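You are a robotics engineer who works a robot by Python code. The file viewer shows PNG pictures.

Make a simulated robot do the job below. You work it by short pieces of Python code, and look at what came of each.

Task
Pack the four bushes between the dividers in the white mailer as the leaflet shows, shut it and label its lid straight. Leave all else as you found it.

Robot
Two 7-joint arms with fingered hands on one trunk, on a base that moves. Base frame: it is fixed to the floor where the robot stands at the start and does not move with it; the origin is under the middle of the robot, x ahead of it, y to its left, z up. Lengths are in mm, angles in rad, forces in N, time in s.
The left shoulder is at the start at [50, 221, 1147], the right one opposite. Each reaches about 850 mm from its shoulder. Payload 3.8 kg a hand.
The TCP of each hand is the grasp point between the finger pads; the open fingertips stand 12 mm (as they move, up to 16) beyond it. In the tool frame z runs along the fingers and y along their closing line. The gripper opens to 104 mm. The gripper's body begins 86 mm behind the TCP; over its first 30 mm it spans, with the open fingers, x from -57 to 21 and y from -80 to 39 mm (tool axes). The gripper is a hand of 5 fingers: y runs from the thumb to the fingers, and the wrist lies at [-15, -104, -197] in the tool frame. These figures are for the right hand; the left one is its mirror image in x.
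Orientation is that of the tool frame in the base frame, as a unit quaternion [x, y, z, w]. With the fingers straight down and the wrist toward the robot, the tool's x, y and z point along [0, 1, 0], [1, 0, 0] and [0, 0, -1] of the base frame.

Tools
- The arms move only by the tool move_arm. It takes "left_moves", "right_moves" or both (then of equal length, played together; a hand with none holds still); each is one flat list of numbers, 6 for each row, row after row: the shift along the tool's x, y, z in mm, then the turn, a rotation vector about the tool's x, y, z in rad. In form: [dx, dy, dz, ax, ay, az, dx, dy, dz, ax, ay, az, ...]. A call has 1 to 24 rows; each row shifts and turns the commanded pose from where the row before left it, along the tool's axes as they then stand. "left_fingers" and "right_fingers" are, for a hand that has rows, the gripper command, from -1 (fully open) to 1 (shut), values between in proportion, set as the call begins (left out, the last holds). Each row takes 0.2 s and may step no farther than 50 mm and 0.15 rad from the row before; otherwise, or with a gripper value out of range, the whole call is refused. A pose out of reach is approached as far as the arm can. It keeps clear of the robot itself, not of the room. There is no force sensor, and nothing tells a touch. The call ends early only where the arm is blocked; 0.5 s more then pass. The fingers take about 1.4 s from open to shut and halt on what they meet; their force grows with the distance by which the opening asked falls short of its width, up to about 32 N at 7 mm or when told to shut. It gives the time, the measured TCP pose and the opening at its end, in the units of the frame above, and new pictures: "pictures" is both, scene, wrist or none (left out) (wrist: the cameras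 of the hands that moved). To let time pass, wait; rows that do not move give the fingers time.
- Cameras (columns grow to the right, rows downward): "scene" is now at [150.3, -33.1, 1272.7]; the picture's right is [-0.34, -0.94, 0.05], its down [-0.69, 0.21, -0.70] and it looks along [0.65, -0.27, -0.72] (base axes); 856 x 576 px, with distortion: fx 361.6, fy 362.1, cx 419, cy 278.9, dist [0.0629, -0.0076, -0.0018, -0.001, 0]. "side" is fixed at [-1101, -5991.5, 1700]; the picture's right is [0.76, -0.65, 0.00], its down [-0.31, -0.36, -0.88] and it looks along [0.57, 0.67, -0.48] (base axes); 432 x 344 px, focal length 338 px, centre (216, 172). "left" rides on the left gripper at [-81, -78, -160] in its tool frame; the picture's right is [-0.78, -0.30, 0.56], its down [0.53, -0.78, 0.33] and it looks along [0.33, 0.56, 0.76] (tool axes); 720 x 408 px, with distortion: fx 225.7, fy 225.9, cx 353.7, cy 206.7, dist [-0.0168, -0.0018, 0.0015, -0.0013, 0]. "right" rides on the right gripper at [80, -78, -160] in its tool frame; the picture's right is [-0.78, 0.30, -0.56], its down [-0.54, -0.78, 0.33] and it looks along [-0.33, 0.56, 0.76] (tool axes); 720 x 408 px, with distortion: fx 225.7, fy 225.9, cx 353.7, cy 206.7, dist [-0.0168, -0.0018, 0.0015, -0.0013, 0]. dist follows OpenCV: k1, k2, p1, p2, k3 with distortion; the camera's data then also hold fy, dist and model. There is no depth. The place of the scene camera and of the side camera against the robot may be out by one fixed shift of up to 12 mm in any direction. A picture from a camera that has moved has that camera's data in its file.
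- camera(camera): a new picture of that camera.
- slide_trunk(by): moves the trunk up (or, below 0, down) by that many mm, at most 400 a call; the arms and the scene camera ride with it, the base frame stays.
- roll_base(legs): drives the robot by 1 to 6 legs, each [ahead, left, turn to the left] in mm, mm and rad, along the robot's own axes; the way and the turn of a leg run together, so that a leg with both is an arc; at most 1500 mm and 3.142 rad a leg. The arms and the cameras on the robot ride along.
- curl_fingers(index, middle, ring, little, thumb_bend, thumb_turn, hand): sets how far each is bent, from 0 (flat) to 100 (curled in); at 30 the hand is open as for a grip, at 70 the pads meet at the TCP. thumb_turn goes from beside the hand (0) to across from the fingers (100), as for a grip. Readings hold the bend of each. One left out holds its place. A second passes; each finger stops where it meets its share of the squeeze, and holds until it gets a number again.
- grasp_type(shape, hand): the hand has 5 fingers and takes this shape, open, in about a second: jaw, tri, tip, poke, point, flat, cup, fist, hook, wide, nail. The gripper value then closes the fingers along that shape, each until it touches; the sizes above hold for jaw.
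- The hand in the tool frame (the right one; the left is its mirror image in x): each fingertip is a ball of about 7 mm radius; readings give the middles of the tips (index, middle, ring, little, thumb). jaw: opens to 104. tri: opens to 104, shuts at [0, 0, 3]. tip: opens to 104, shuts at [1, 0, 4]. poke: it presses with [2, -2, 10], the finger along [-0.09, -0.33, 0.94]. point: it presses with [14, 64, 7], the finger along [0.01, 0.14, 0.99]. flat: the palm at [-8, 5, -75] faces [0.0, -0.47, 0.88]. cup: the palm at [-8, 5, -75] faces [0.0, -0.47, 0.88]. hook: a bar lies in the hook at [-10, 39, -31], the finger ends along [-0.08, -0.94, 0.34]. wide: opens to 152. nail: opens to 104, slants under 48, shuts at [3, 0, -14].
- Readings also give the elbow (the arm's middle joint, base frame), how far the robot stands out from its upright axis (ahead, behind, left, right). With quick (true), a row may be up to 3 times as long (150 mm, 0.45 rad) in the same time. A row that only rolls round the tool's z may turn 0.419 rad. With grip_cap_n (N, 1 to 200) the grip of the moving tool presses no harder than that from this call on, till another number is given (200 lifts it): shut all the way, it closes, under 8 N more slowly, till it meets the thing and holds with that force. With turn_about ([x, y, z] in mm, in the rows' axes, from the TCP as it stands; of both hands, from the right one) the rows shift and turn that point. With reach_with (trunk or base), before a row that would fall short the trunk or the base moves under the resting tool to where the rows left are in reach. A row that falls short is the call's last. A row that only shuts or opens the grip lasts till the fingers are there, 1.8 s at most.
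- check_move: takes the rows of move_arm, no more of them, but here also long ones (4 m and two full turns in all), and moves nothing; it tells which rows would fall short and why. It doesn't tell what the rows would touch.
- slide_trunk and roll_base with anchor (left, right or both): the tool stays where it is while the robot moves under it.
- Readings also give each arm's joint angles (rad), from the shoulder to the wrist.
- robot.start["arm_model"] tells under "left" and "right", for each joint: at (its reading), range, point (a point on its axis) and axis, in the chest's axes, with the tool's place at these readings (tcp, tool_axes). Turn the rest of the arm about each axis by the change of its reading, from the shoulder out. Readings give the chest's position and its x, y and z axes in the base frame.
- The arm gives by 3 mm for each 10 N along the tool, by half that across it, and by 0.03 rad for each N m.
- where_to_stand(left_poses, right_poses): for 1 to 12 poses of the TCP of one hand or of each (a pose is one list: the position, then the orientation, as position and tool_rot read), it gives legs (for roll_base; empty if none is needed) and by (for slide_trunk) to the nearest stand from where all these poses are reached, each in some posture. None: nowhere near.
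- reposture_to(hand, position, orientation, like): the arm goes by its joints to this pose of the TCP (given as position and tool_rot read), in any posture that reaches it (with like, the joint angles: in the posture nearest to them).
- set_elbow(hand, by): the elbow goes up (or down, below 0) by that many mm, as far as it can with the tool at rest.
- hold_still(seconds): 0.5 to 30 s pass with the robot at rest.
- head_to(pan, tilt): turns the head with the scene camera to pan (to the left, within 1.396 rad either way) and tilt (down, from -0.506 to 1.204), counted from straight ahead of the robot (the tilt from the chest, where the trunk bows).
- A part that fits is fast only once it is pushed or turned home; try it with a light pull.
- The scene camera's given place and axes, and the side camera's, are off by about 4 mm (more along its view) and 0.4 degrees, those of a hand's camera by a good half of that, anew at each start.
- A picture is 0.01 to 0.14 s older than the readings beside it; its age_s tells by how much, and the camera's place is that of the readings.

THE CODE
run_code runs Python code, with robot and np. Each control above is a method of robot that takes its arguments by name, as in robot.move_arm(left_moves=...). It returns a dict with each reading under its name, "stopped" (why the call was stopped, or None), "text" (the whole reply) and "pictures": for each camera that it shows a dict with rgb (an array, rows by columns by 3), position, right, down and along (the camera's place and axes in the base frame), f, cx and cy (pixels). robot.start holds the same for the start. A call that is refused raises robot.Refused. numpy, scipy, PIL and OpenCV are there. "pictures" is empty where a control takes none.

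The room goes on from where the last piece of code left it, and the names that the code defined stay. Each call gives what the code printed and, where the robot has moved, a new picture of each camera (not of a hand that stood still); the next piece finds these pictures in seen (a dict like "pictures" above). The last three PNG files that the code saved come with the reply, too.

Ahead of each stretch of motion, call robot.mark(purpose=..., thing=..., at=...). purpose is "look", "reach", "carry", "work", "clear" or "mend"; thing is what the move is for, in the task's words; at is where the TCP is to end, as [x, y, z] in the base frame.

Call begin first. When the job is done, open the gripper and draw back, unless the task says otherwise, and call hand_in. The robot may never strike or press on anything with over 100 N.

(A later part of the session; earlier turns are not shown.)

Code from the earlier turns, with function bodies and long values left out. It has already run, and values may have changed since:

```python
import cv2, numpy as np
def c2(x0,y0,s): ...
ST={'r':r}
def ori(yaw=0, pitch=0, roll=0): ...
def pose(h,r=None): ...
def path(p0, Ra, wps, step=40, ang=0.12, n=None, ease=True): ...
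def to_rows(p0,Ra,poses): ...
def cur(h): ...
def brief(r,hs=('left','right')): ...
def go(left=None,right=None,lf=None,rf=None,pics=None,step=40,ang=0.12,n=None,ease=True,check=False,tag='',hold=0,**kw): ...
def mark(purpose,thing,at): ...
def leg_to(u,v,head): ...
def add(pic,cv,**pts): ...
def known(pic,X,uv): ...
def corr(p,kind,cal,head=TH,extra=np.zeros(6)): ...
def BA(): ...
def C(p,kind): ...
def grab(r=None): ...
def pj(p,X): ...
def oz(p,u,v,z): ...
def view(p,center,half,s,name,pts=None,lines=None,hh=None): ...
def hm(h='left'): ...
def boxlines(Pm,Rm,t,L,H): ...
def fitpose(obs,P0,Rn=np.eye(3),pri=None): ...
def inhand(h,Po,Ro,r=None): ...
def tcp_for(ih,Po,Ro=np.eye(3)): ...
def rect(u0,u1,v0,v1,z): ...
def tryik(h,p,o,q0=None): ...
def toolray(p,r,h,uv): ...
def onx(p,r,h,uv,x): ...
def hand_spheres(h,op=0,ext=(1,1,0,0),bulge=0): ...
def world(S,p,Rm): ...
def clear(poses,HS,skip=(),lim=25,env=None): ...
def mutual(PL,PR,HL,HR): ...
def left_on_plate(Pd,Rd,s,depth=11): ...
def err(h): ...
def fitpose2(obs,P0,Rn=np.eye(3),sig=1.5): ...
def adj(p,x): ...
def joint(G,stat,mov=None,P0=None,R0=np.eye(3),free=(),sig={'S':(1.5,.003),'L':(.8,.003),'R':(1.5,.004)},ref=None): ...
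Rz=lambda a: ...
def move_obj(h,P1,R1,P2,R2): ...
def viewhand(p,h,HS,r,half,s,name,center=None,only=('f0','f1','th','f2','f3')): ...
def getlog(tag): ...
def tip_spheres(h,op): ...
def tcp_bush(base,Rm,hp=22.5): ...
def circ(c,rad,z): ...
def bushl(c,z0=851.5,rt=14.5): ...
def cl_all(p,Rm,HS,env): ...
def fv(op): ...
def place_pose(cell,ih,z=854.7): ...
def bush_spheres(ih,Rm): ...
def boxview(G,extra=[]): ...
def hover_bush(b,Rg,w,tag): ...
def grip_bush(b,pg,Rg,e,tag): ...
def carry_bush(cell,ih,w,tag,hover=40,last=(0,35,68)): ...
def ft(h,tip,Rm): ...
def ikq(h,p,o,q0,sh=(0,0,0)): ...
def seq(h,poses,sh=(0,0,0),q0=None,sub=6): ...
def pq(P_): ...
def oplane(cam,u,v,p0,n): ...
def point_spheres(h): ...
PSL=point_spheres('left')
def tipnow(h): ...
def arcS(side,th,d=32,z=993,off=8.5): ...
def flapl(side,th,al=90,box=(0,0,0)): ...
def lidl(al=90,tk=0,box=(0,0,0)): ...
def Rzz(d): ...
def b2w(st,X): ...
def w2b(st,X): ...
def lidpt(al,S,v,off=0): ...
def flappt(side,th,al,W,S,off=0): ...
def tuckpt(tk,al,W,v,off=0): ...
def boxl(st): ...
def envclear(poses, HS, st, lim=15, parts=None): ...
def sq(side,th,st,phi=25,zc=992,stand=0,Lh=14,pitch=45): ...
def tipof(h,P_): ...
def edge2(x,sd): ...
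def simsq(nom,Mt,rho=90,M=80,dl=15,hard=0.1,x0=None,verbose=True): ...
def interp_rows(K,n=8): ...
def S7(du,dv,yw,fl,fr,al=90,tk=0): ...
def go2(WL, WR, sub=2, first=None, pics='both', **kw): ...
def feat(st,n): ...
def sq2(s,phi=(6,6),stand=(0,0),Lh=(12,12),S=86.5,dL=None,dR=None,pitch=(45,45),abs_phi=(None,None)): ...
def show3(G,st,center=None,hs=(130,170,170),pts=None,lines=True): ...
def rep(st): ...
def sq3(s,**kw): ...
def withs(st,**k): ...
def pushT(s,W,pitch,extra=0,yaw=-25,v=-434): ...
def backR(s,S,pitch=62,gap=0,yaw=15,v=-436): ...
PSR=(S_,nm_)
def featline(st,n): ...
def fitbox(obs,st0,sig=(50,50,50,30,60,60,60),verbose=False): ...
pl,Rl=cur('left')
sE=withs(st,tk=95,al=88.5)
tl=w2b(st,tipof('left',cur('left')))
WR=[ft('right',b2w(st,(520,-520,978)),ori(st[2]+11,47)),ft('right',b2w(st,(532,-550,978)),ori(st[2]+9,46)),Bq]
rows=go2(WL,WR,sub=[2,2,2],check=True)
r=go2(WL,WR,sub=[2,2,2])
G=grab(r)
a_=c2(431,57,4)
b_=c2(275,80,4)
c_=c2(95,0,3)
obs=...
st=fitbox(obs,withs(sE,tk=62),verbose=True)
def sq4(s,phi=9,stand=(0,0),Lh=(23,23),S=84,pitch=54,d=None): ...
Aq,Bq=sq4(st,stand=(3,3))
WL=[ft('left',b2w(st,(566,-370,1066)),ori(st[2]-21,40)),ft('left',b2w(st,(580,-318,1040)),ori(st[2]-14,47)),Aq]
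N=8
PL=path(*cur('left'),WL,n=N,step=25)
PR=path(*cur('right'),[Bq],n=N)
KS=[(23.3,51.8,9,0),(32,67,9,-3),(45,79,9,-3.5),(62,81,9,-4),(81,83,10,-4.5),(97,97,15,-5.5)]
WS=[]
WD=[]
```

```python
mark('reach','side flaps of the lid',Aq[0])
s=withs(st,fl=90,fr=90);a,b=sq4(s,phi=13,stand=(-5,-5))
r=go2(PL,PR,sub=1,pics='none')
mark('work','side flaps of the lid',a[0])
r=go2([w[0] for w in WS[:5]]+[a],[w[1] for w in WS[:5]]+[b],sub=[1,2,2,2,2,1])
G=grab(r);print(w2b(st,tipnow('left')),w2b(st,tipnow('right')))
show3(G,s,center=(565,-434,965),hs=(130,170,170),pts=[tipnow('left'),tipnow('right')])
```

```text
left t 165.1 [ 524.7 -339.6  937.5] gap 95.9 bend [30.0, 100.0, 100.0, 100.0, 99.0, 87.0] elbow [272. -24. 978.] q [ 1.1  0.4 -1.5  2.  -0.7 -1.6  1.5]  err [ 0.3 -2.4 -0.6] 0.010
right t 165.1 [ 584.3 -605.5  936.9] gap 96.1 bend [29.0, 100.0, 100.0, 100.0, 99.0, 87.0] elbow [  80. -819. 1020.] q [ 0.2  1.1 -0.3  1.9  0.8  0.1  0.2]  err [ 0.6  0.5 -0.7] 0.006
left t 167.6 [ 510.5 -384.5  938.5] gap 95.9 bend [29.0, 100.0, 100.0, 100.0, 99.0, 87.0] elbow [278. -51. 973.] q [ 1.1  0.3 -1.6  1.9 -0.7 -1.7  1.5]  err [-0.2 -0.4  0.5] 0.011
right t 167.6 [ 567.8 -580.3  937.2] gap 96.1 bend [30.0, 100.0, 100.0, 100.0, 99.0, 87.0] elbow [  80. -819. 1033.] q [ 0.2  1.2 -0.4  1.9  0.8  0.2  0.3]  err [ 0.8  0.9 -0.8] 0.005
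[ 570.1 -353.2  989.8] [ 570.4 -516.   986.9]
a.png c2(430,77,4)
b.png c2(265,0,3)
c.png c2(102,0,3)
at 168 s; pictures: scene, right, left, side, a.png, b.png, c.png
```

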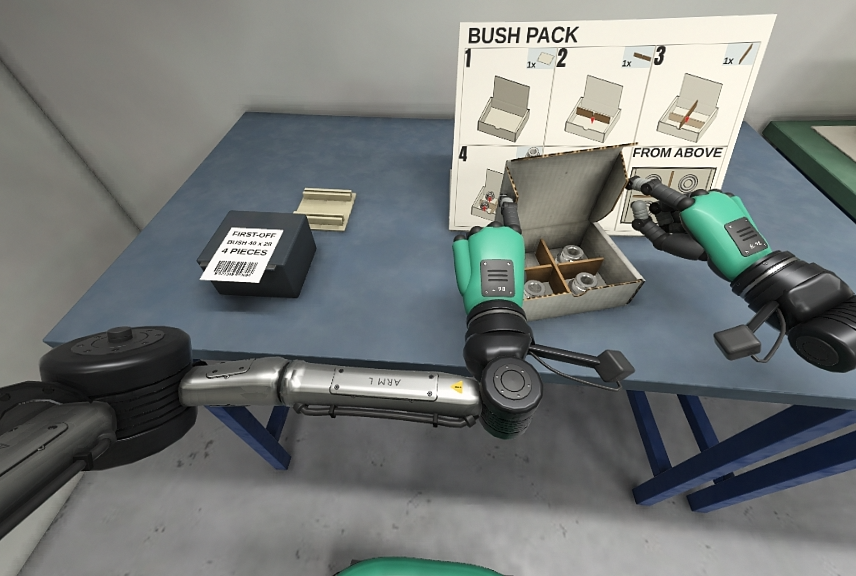

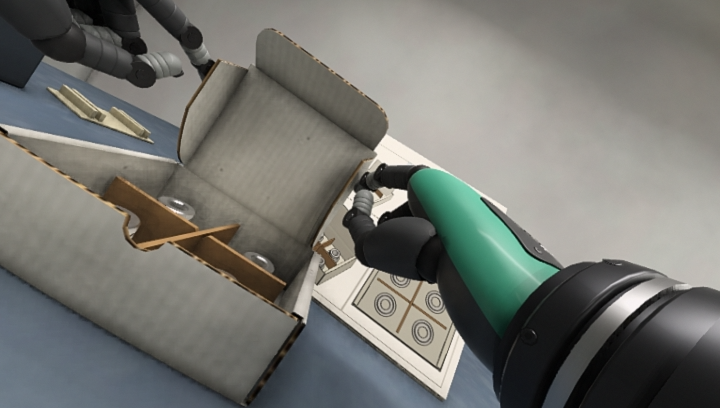

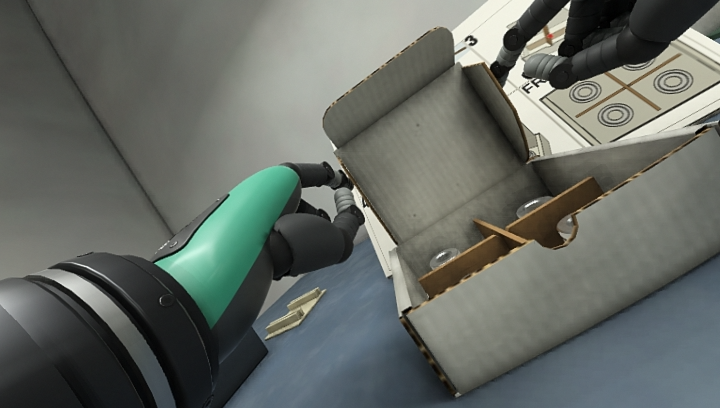

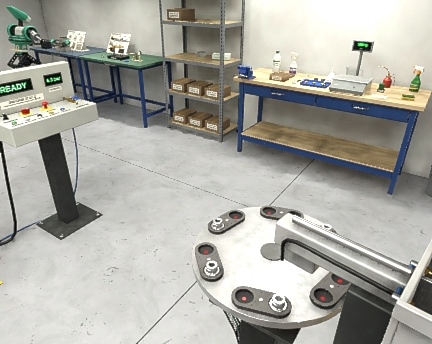

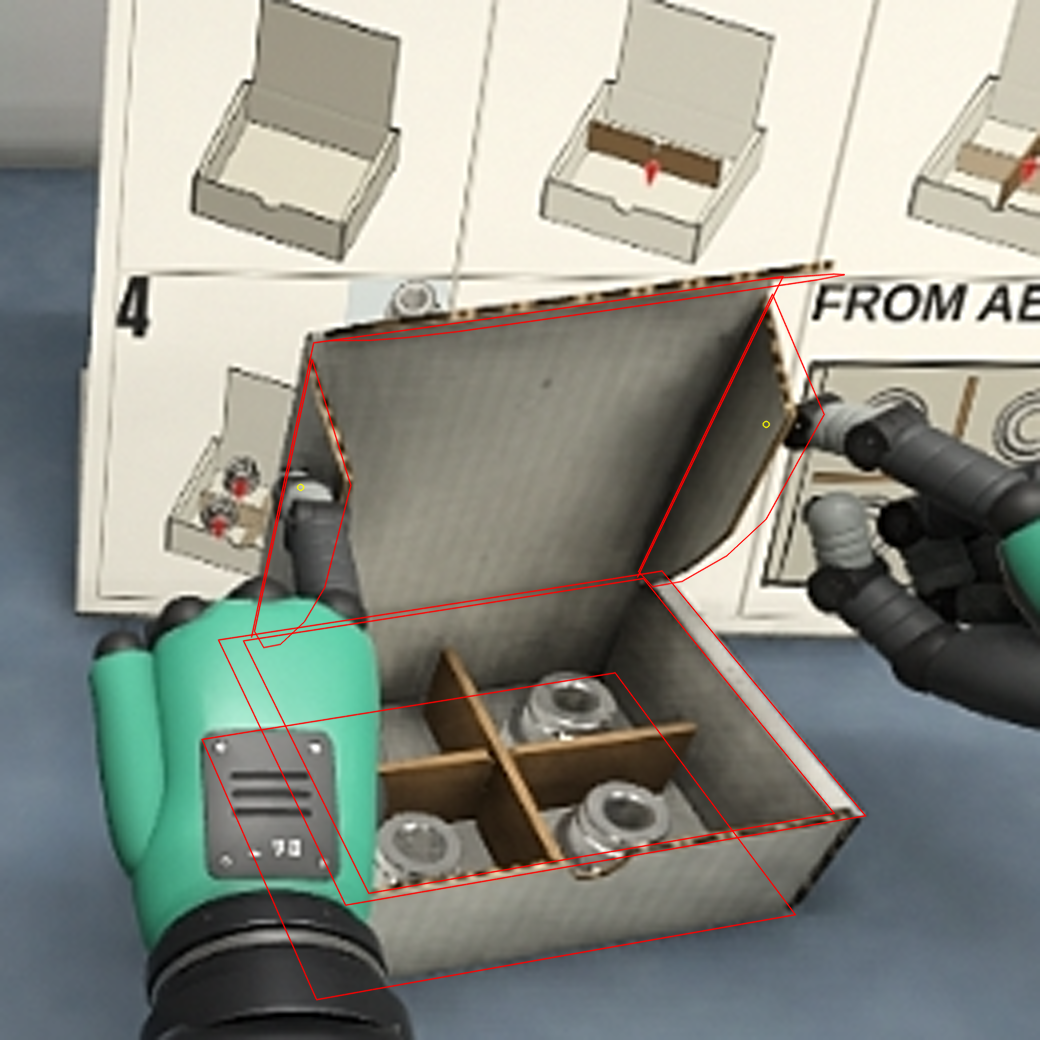

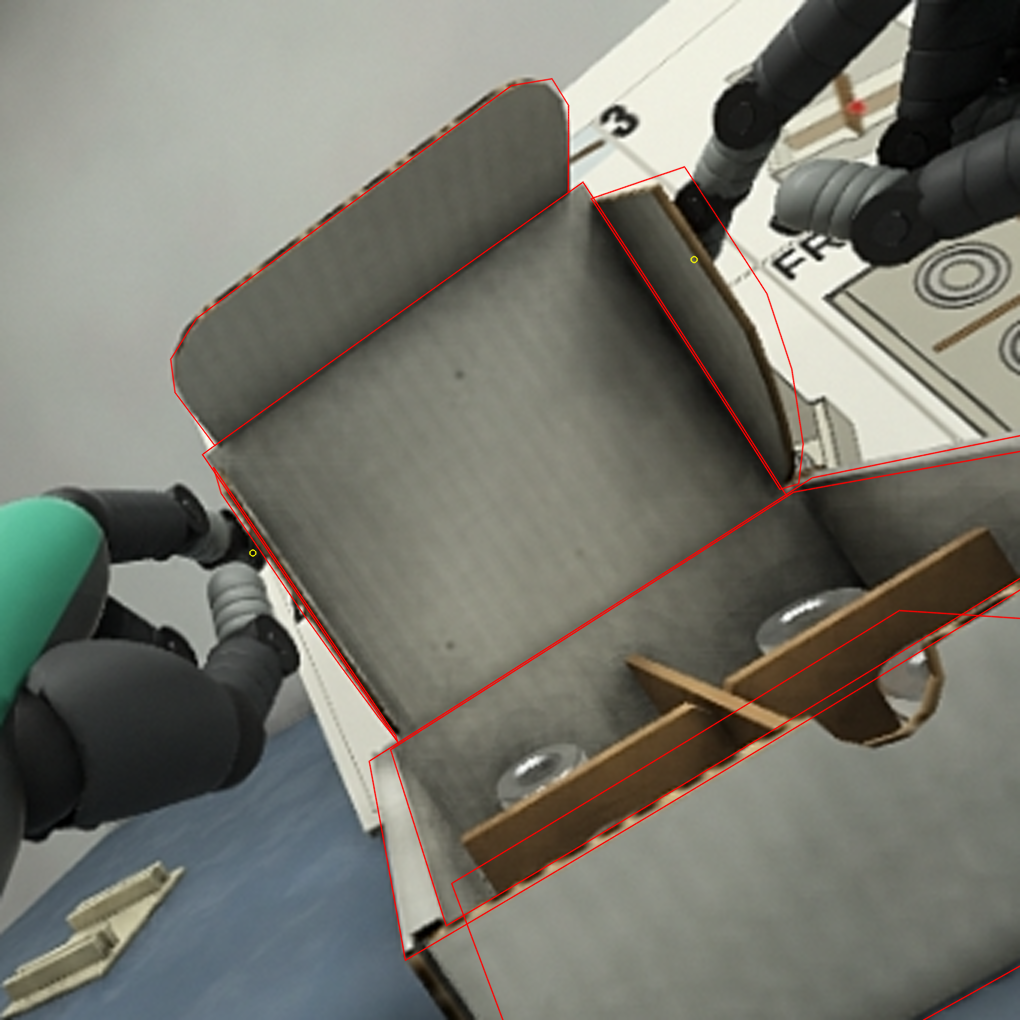

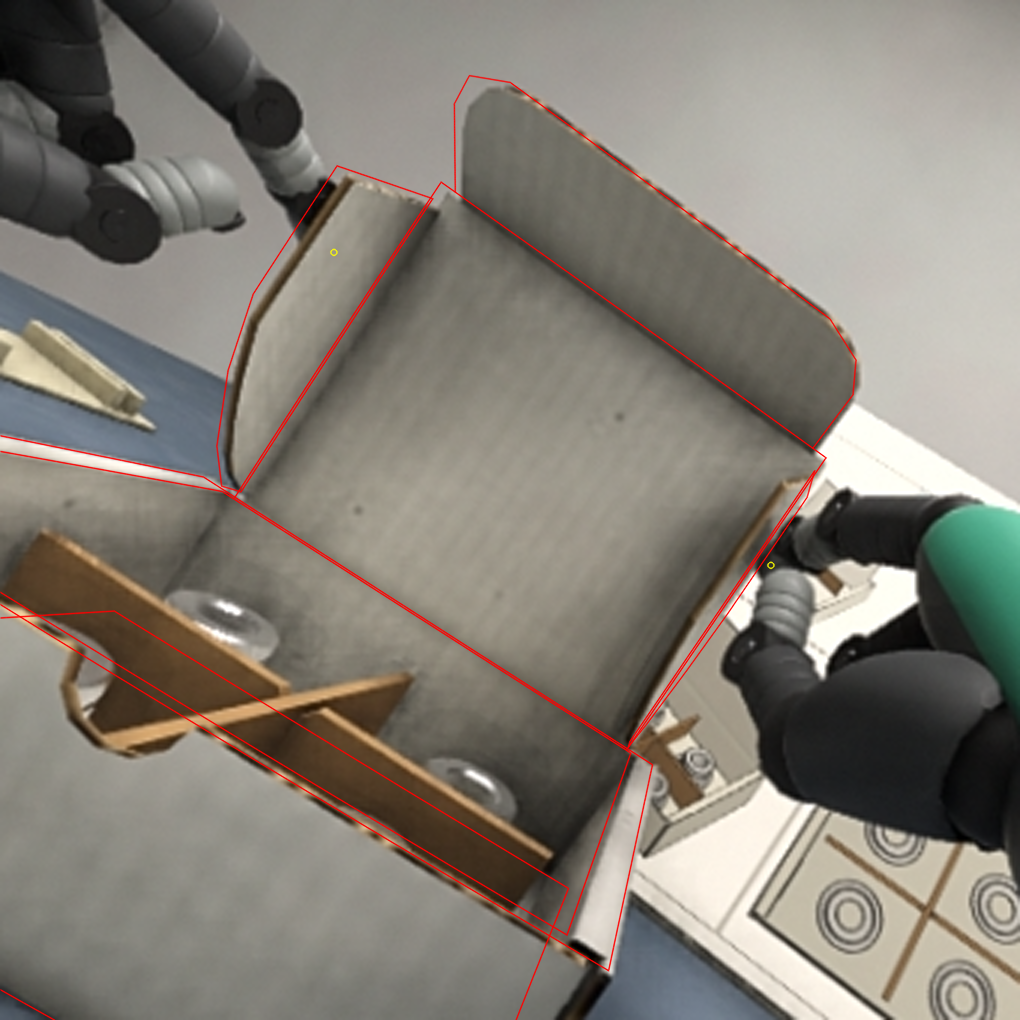

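```python
a_=c2(430,77,4);b_=c2(265,0,3);c_=c2(102,0,3)
obs={'S':(G['S'],{'flapL':a_(350,482),'flapR':a_(791,412),'flapR2':a_(730,533),'FRt':a_(861,815),'FRb':a_(791,911),'dot1':a_(547,382),'lidTL':a_(309,336),'tuckE1':a_(600,296)}),
 'L':(G['L'],{'dot2':b_(450,645),'dot1':b_(460,375),'flapR':b_(658,187),'flapR2':b_(751,328),'tuckE1':b_(400,163),'FLt':b_(405,957),'BLt':b_(372,760),'lidTL':b_(205,455)}),
 'R':(G['R'],{'dot2':c_(358,510),'dot1':c_(620,416),'flapR':c_(784,484),'flapL':c_(347,181),'flapL2':c_(252,323),'tuckE1':c_(700,218),'FRt':c_(609,974),'BRt':c_(653,765)})}
st=fitbox(obs,withs(s,fr=100),verbose=True)
for h,sd,th in (('left','L',st[4]),('right','R',st[5])):
    p_=w2b(st,tipnow(h));o_=flappt(sd,th,st[3],0,0);print(h,p_,'d,S,off',[round((p_-o_)@(flappt(sd,th,st[3],*e)-o_),1) for e in ((1,0,0),(0,1,0),(0,0,1))],'cmd',w2b(st,tipof(h,cur(h))))
```

```text
state du,dv,yaw,lid,flapL,flapR,tuck [  2.9 -50.5  15.6  88.5  92.9 101.9  55.1] shifts [-1.1 -0.9  0.5  0.2  1.   1.6] rms 0.58
[ 0.8 -0.3  0.3  0.6  0.1 -0.5 -0.1 -0.  -1.   0.1  0.1  0.4  0.   0.2  0.1 -0.8 -0.6 -0.3  0.2  0.2 -0.  -0.1  0.2 -0.2  0.2  0.1  0.7 -1.6 -0.
  0.3 -0.  -0.2  0.1  0.1 -0.2 -0.1 -0.2  0.1  0.2  0.4  0.1 -1.5  0.3 -1.1 -0.2 -1.3 -0.1  1.2  2.3  0.2  0.4 -0.  -0.  -0.   0.   0.   0.  -0. ]
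left [ 569.9 -352.8  989.8] d,S,off [np.float64(19.4), np.float64(84.8), np.float64(5.4)] cmd [ 568.8 -353.4  988.8]
right [ 570.9 -515.6  986.9] d,S,off [np.float64(17.5), np.float64(81.9), np.float64(7.8)] cmd [ 569.5 -514.6  988.8]
at 168 s; pictures: none, as the robot has not moved
```

```python
def rotl(p,da):
    a=np.radians(da);q=np.array(p,float)-[591.7,0,905.5]
    return np.array([q[0]*np.cos(a)-q[2]*np.sin(a),q[1],q[0]*np.sin(a)+q[2]*np.cos(a)])+[591.7,0,905.5]
tl=w2b(st,tipof('left',cur('left')));tr=w2b(st,tipof('right',cur('right')))
WD=[]
for al,pt,dv_ in [(80,51,0.7),(68,46,0.9),(55,41,0.6),(42,36,0.0)]:
    s=withs(st,al=al);a=ft('left',b2w(st,rotl(tl,st[3]-al)-[0,dv_,0]),ori(st[2]-15,pt));b=ft('right',b2w(st,rotl(tr,st[3]-al)),ori(st[2]+15,pt));WD.append((a,b,s))
    print(al,w2b(st,tipof('left',a)),envclear([a],PSL,s),envclear([b],PSR,s))
mark('work','mailer lid',WD[-1][0][0])
r=go2([w[0] for w in WD],[w[1] for w in WD],sub=[2,2,2,2])
G=grab(r);print(w2b(st,tipnow('left')),w2b(st,tipnow('right')))
show3(G,s,center=(535,-434,930),hs=(100,170,170),pts=[tipnow('left'),tipnow('right')])
```

```text
80 [ 556.7 -354.1  984.5] {'lid': (12.6, 'tip', 0), 'flapL': (-3.9, 'tip', 0)} {'lid': (11.6, 'tip', 0), 'flapR': (-1.3, 'tip', 0)}
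68 [ 541.  -354.3  975.5] {'lid': (12.5, 'tip', 0), 'flapL': (-4.1, 'tip', 0)} {'lid': (11.6, 'tip', 0), 'flapR': (-1.3, 'tip', 0)}
55 [ 526.6 -354.   962.3] {'lid': (12.5, 'tip', 0), 'flapL': (-3.8, 'tip', 0)} {'lid': (11.5, 'tip', 0), 'flapR': (-1.4, 'tip', 0)}
42 [ 515.5 -353.4  946.2] {'lid': (10.6, 'f0', 0), 'flapL': (-3.3, 'tip', 0), 'tuck': (9.6, 'f0', 0)} {'lid': (9.5, 'f0', 0), 'flapR': (-1.4, 'tip', 0), 'tuck': (9.1, 'f0', 0)}
left t 170.0 [ 445.6 -397.   909.8] gap 0.0 bend [29.0, 100.0, 100.0, 100.0, 99.0, 87.0] elbow [264. -60. 958.] q [ 1.   0.3 -1.5  2.1 -0.4 -1.8  1.4]  err [-0.3  0.1  0.5] 0.004
right t 170.0 [ 504.5 -602.9  909.6] gap 96.1 bend [29.0, 100.0, 100.0, 100.0, 99.0, 87.0] elbow [  60. -846. 1122.] q [-0.8  1.5  0.5  2.1  0.9  0.1  0.4]  err [ 0.   0.5 -0.2] 0.008
[ 514.3 -352.7  947. ] [ 516.3 -513.4  946.7]
a.png c2(463,141,5)
b.png c2(248,0,3)
c.png c2(121,0,3)
at 170 s; pictures: scene, right, left, side, a.png, b.png, c.png
```

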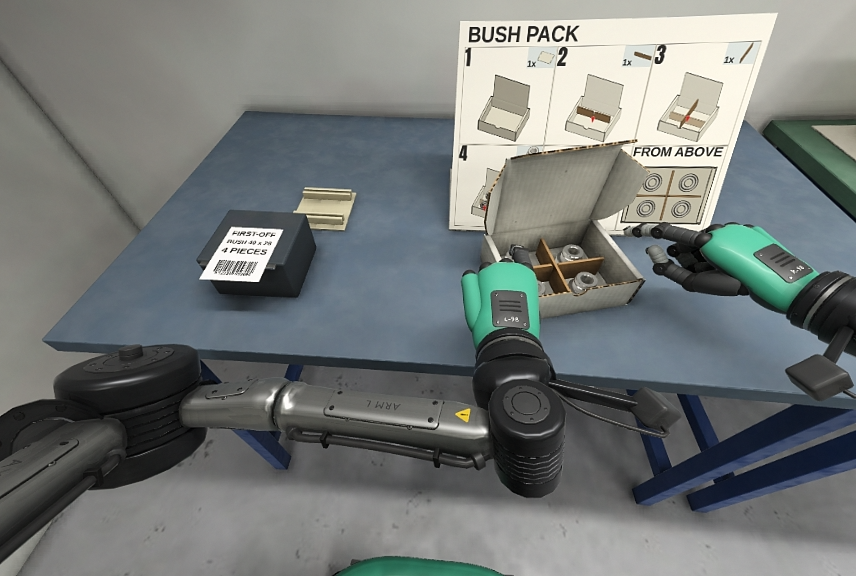

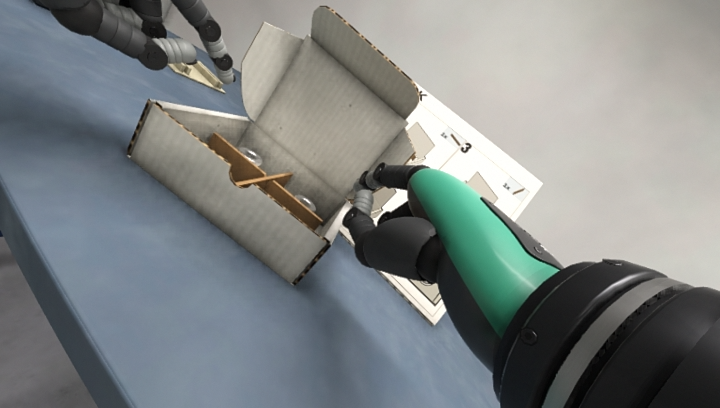

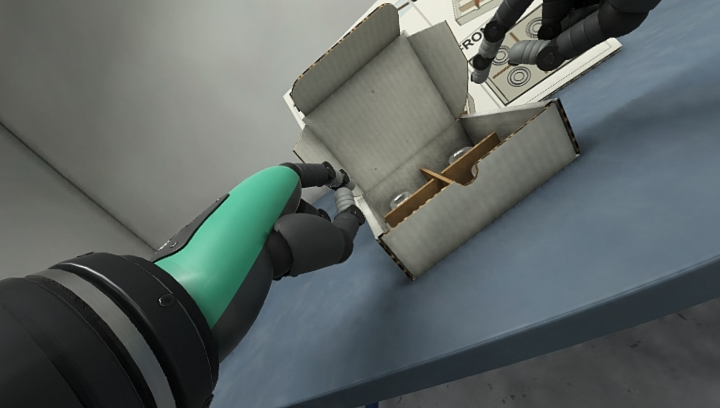

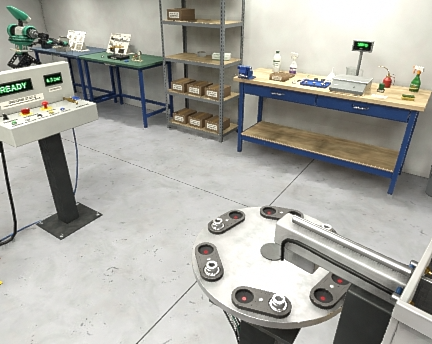

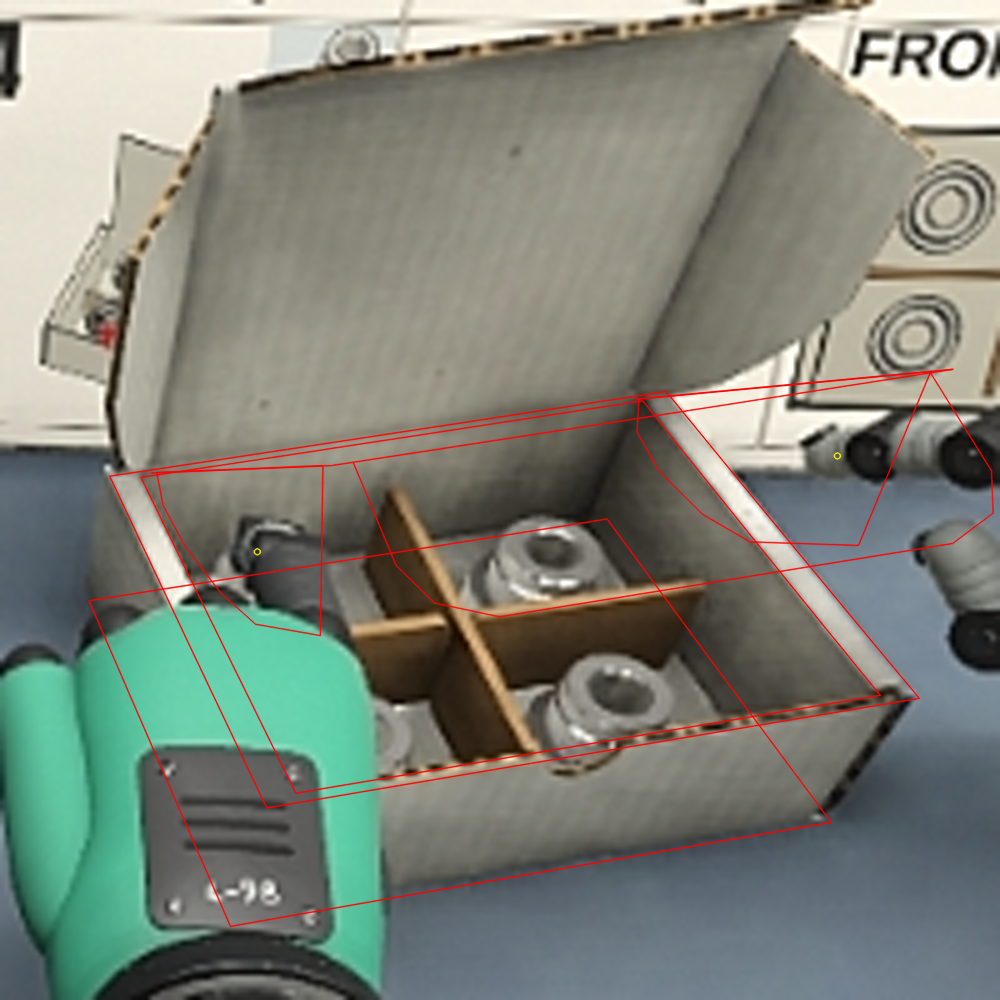

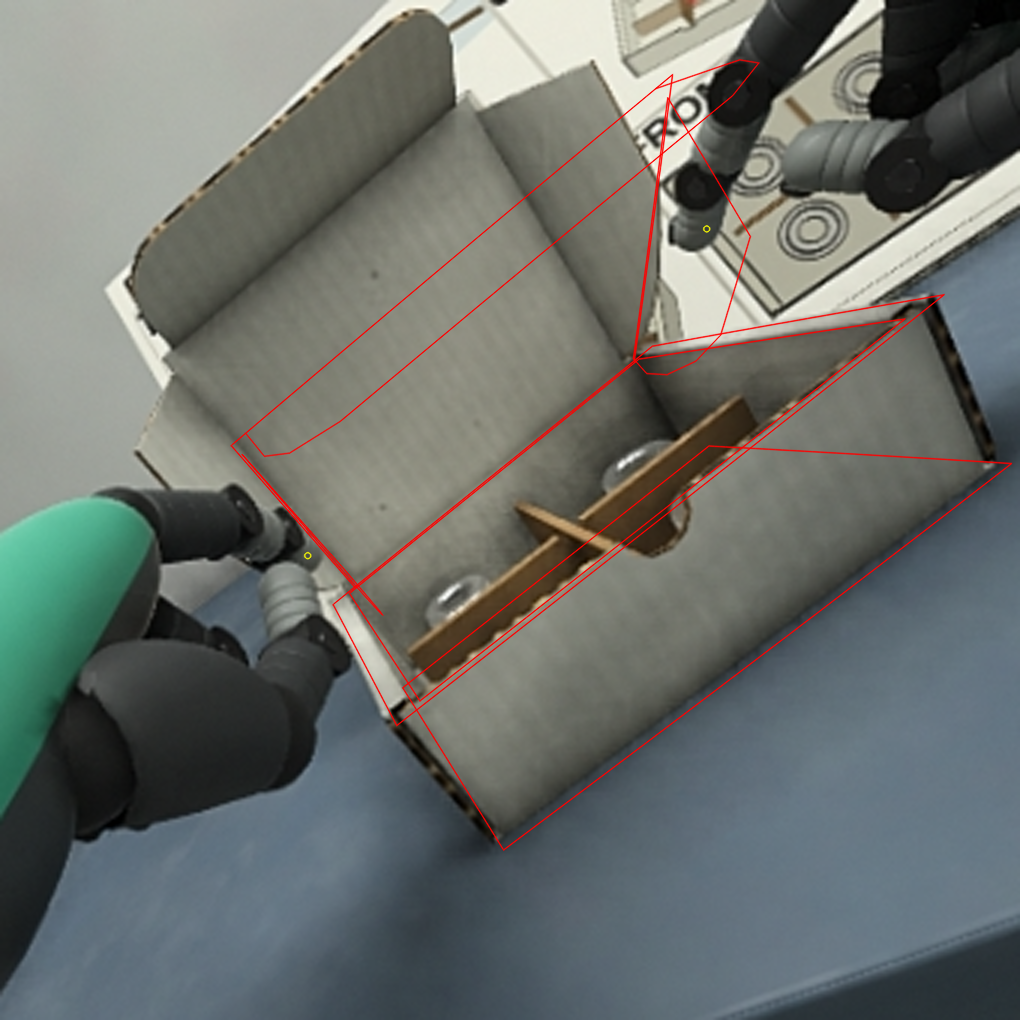

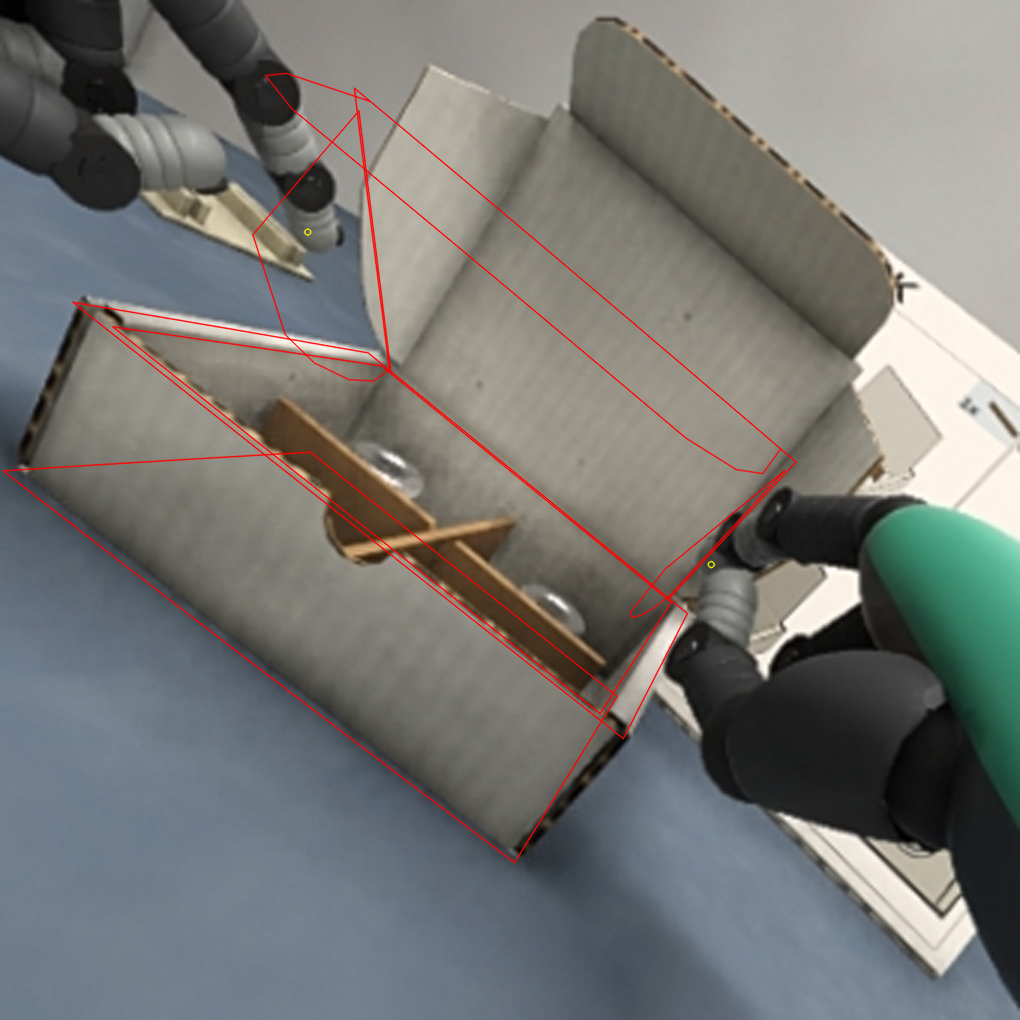

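```python
a_=c2(463,141,5);b_=c2(248,0,3);c_=c2(121,0,3)
obs={'S':(G['S'],{'flapL':a_(132,258),'flapR':a_(935,153),'FRt':a_(914,697),'FRb':a_(826,818),'dot1':a_(515,151),'dot2':a_(264,405),'lidTL':a_(217,91),'tuckE1':a_(600,31),'BLt':a_(106,470)}),
 'L':(G['L'],{'dot2':b_(382,507),'dot1':b_(375,273),'flapR':b_(593,62),'flapL':b_(136,453),'tuckE1':b_(300,97),'FLt':b_(389,719),'FLb':b_(497,842),'FRt':b_(932,294),'FRb':b_(995,464)}),
 'R':(G['R'],{'dot2':c_(479,385),'dot1':c_(688,316),'flapR':c_(882,466),'flapL':c_(430,66),'tuckE1':c_(750,133),'FRt':c_(628,735),'FRb':c_(518,858),'FLt':c_(84,297),'FLb':c_(20,468)})}
st=fitbox(obs,withs(st,fl=48,fr=52,al=88),verbose=False)
print(ST['r']['left_fingertips'],ST['r']['right_fingertips'])
view(G['L'],(335,200),45,11,'a.png');view(G['R'],(375,200),45,11,'b.png')
viewhand(G['R'],'left',PSL,ST['r'],70,7,'c.png',center=tipnow('left')+[-35,0,5],only=('f0','tip','th'))
```

```text
state du,dv,yaw,lid,flapL,flapR,tuck [  3.4 -49.2  15.7  89.9  46.4  54.8  54.6] shifts [ 0.1 -0.3 -0.9 -0.4  2.6  1. ] rms 0.73
[[-13.7, 62.4, -0.6], [9.9, -7.1, -57.2], [24.8, -10.2, -62.6], [37.1, -10.0, -67.2], [-18.2, 30.4, -27.0]] [[14.3, 63.3, 0.3], [-10.4, -6.3, -57.0], [-24.7, -10.0, -63.5], [-37.0, -10.2, -67.2], [18.1, 30.6, -27.7]]
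a.png c2(290,155,11)
b.png c2(330,155,11)
c.png 117 0 7
at 170 s; pictures: a.png, b.png, c.png
```

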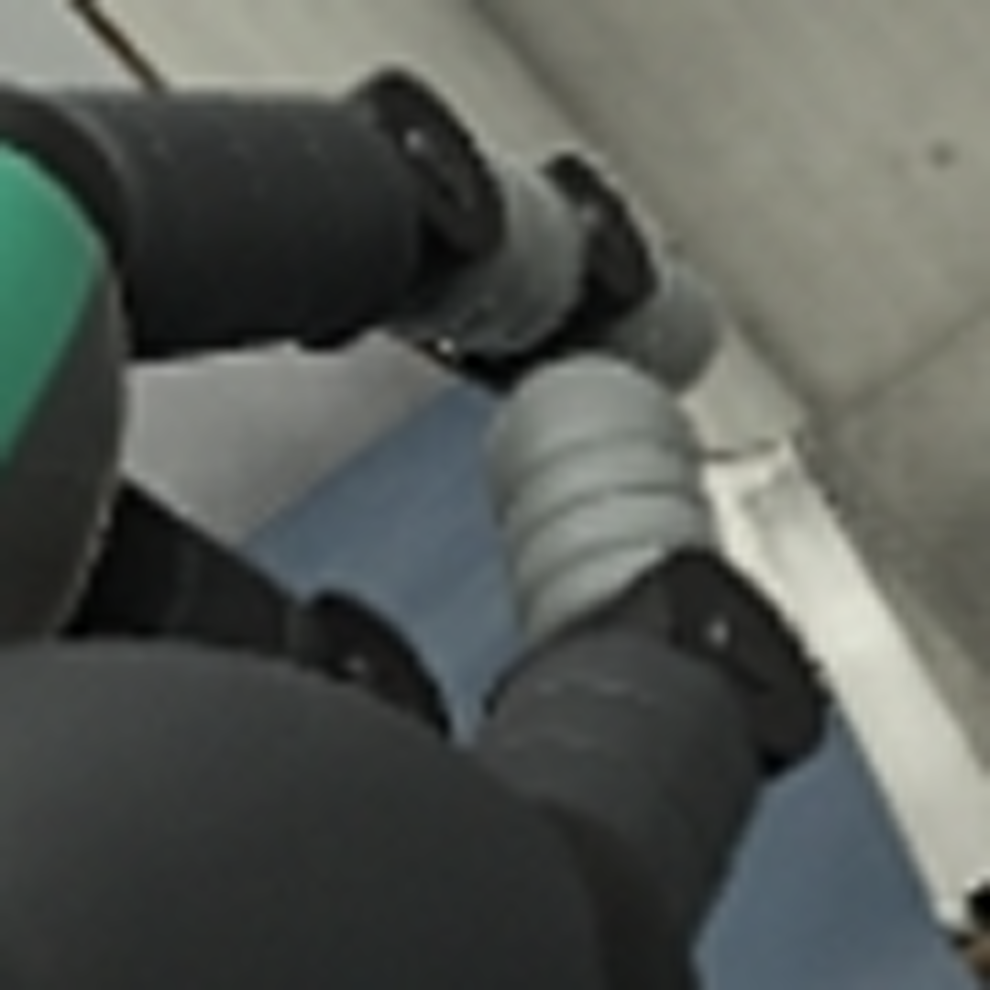

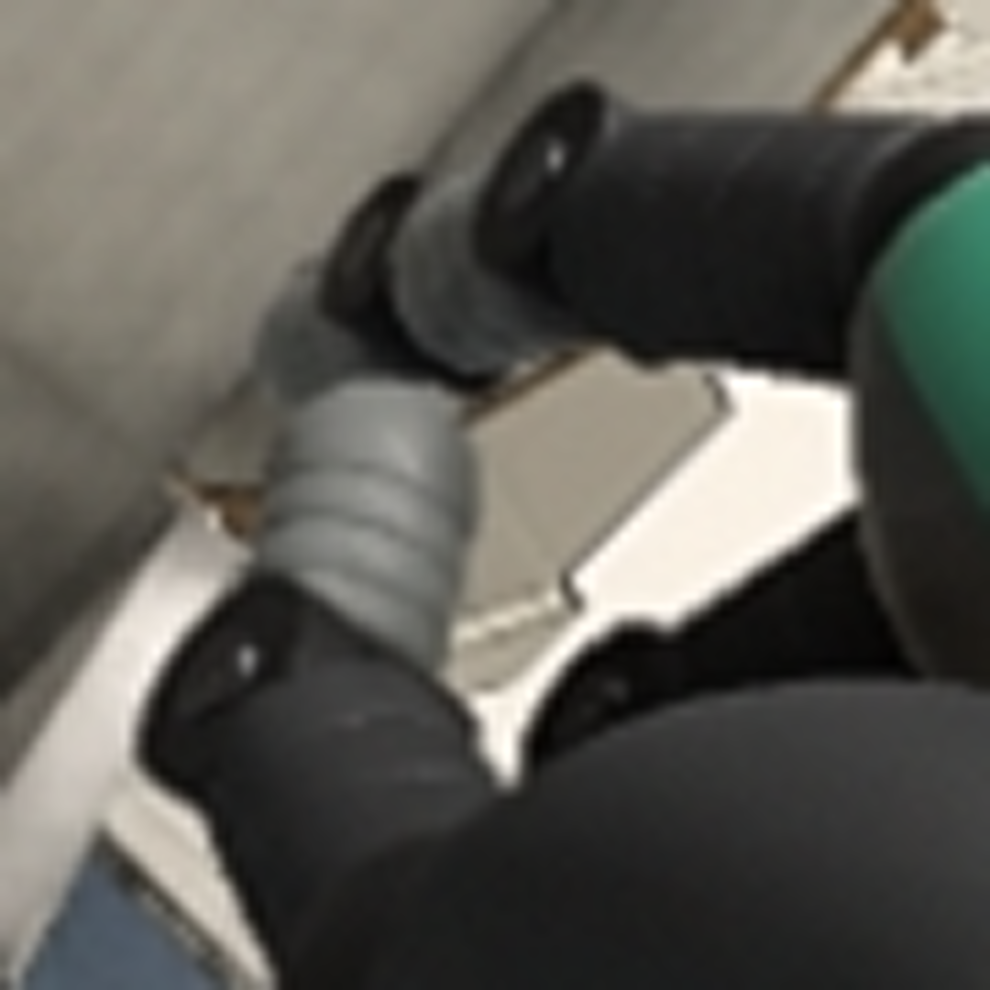

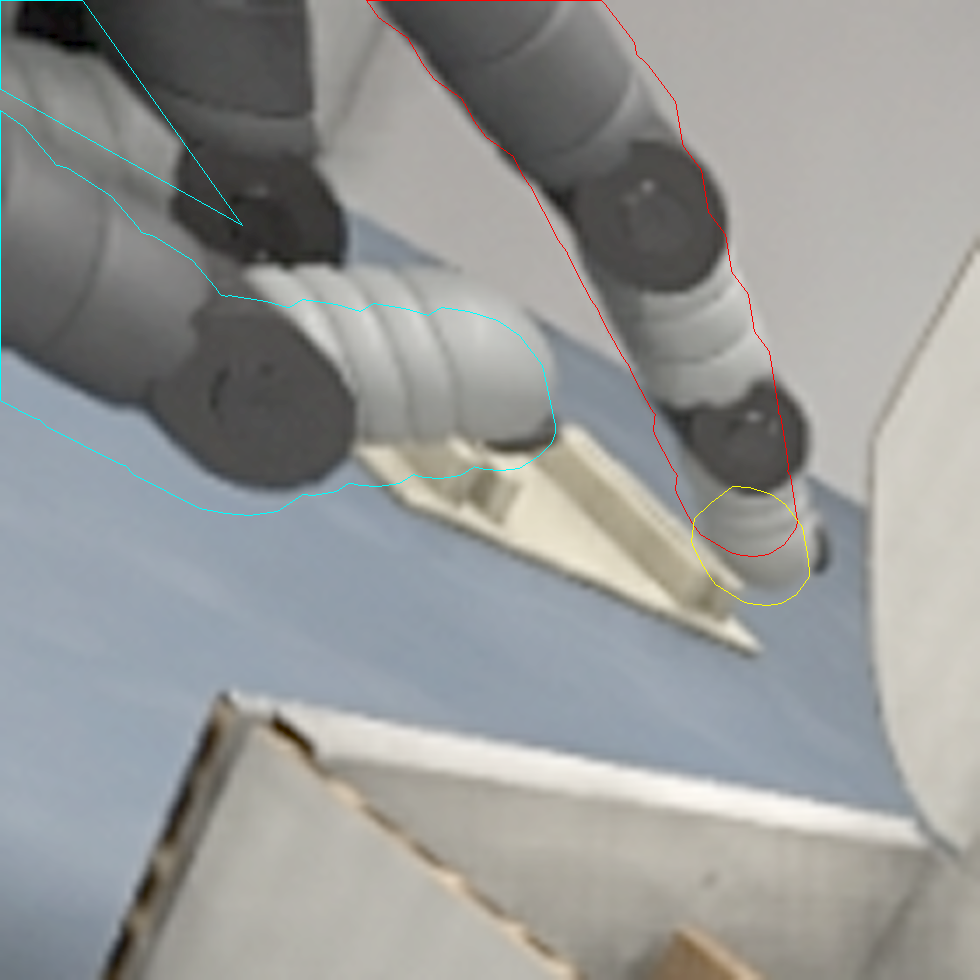

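```python
def clampP(s,phi=10.5,itf=0,S=98,pitch=42,back=9):
    # itf: how far inside the first touch at the lid's edge; for flap angles under 90 the hand rides with the flap's edge
    al=s[3];out=[]
    for sd,h,sg,th in (('L','left',1,s[4]),('R','right',-1,s[5])):
        cv=-355.8 if sd=='L' else -513.0
        p=lidpt(al,S,cv+sg*(7.4-(back-1.5)*np.tan(np.radians(phi))-itf),back)
        if th<90: p=p+flappt(sd,th,al,43,0)-flappt(sd,90,al,43,0)
        out.append(ft(h,b2w(s,p),ori(s[2]-sg*phi,pitch)))
    return out
def partclear(P_,HS,s):
    o={}
    for part in ('tip','f0','th','f1'):
        idx=[i for i,n in enumerate(HS[1]) if n==part];c=envclear([P_],(HS[0][idx],[part]*len(idx)),s,lim=12)
        for k,v in c.items(): o[part+'-'+k]=v[0]
    return o
st_c=st.copy()
for fl,fr,itf in [(46.4,54.8,-3),(46.4,54.8,0),(60,66,0.5),(75,78,1),(90,90,1.5),(96,96,7)]:
    s=withs(st,fl=fl,fr=fr);a,b=clampP(s,itf=itf);print(fl,w2b(st,tipof('left',a)),partclear(a,PSL,s),'|',partclear(b,PSR,s),mutual([a],[b],PSL,PSR))
for al,pt in [(78,36),(66,29),(54,22),(43,16),(33,11)]:
    s=withs(st,fl=95,fr=95,al=al);a,b=clampP(s,itf=4,pitch=pt);print(al,w2b(st,tipof('left',a)),partclear(a,PSL,s),mutual([a],[b],PSL,PSR))
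```

```text
46.4 [ 612.4 -317.1 1003.5] {'th-flapL': 6.3} | {'th-flapR': 6.4} (106.5, 'cam', 'cam', 0)
46.4 [ 612.4 -320.1 1003.5] {'th-flapL': 3.3} | {'th-flapR': 3.5} (100.5, 'cam', 'cam', 0)
60 [ 606.3 -328.8 1003.5] {'th-flapL': 2.7} | {'th-flapR': 2.9} (84.0, 'cam', 'cam', 0)
75 [ 602.  -339.7 1003.5] {'tip-lid': 11.3, 'tip-flapL': 11.8, 'f0-lid': 10.0, 'f0-flapL': 8.8, 'th-flapL': 2.1} | {'tip-lid': 9.4, 'tip-flapR': 9.9, 'f0-lid': 8.0, 'f0-flapR': 7.3, 'th-flapR': 2.3} (64.1, 'cam', 'cam', 0)
90 [ 600.5 -351.3 1003.5] {'tip-lid': 1.9, 'tip-flapL': 2.1, 'f0-lid': -1.1, 'f0-flapL': -1.0, 'f0-tuck': 10.6, 'th-flapL': -0.4} | {'tip-lid': 2.2, 'tip-flapR': 2.5, 'f0-lid': -1.1, 'f0-flapR': -0.8, 'f0-tuck': 10.8, 'th-flapR': -0.2} (43.0, 'cam', 'cam', 0)
96 [ 600.5 -356.8 1003.5] {'tip-lid': 0.5, 'tip-flapL': 0.4, 'f0-lid': -5.4, 'f0-flapL': -5.9, 'f0-tuck': 7.3, 'th-flapL': -2.4} | {'tip-lid': 0.8, 'tip-flapR': 0.7, 'f0-lid': -5.5, 'f0-flapR': -5.8, 'f0-tuck': 7.4, 'th-flapR': -2.2} (32.0, 'cam', 'cam', 0)
78 [ 580.1 -353.8 1003.2] {'tip-lid': 0.9, 'tip-flapL': 1.0, 'f0-lid': -4.3, 'f0-flapL': -3.6, 'f0-tuck': 4.0, 'th-flapL': -0.2} (36.5, 'cam', 'cam', 0)
66 [ 560.1 -353.8  998.7] {'tip-lid': 1.0, 'tip-flapL': 1.1, 'f0-lid': -3.3, 'f0-flapL': -2.3, 'f0-tuck': 2.0, 'th-flapL': 4.2, 'th-tuck': 10.9} (33.6, 'cam', 'cam', 0)
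54 [ 541.4 -353.8  990.1] {'tip-lid': 1.1, 'tip-flapL': 1.1, 'f0-lid': 1.8, 'f0-flapL': 2.2, 'f0-tuck': 6.1, 'th-lid': 7.9, 'th-flapL': 8.7, 'th-tuck': 2.0} (29.6, 'cam', 'cam', 0)
43 [ 526.2 -353.8  978.9] {'tip-lid': 1.1, 'tip-flapL': 1.2, 'f0-lid': 3.8, 'f0-flapL': 4.1, 'f0-tuck': 11.9, 'th-lid': 4.2, 'th-flapL': 9.7, 'th-tuck': 3.1} (25.2, 'cam', 'cam', 0)
33 [ 514.4 -353.8  966.4] {'tip-lid': 1.2, 'tip-flapL': 1.2, 'f0-lid': 5.4, 'f0-flapL': 5.5, 'th-lid': 6.7, 'th-tuck': 8.7} (21.0, 'cam', 'cam', 0)
at 170 s; pictures: none, as the robot has not moved
```

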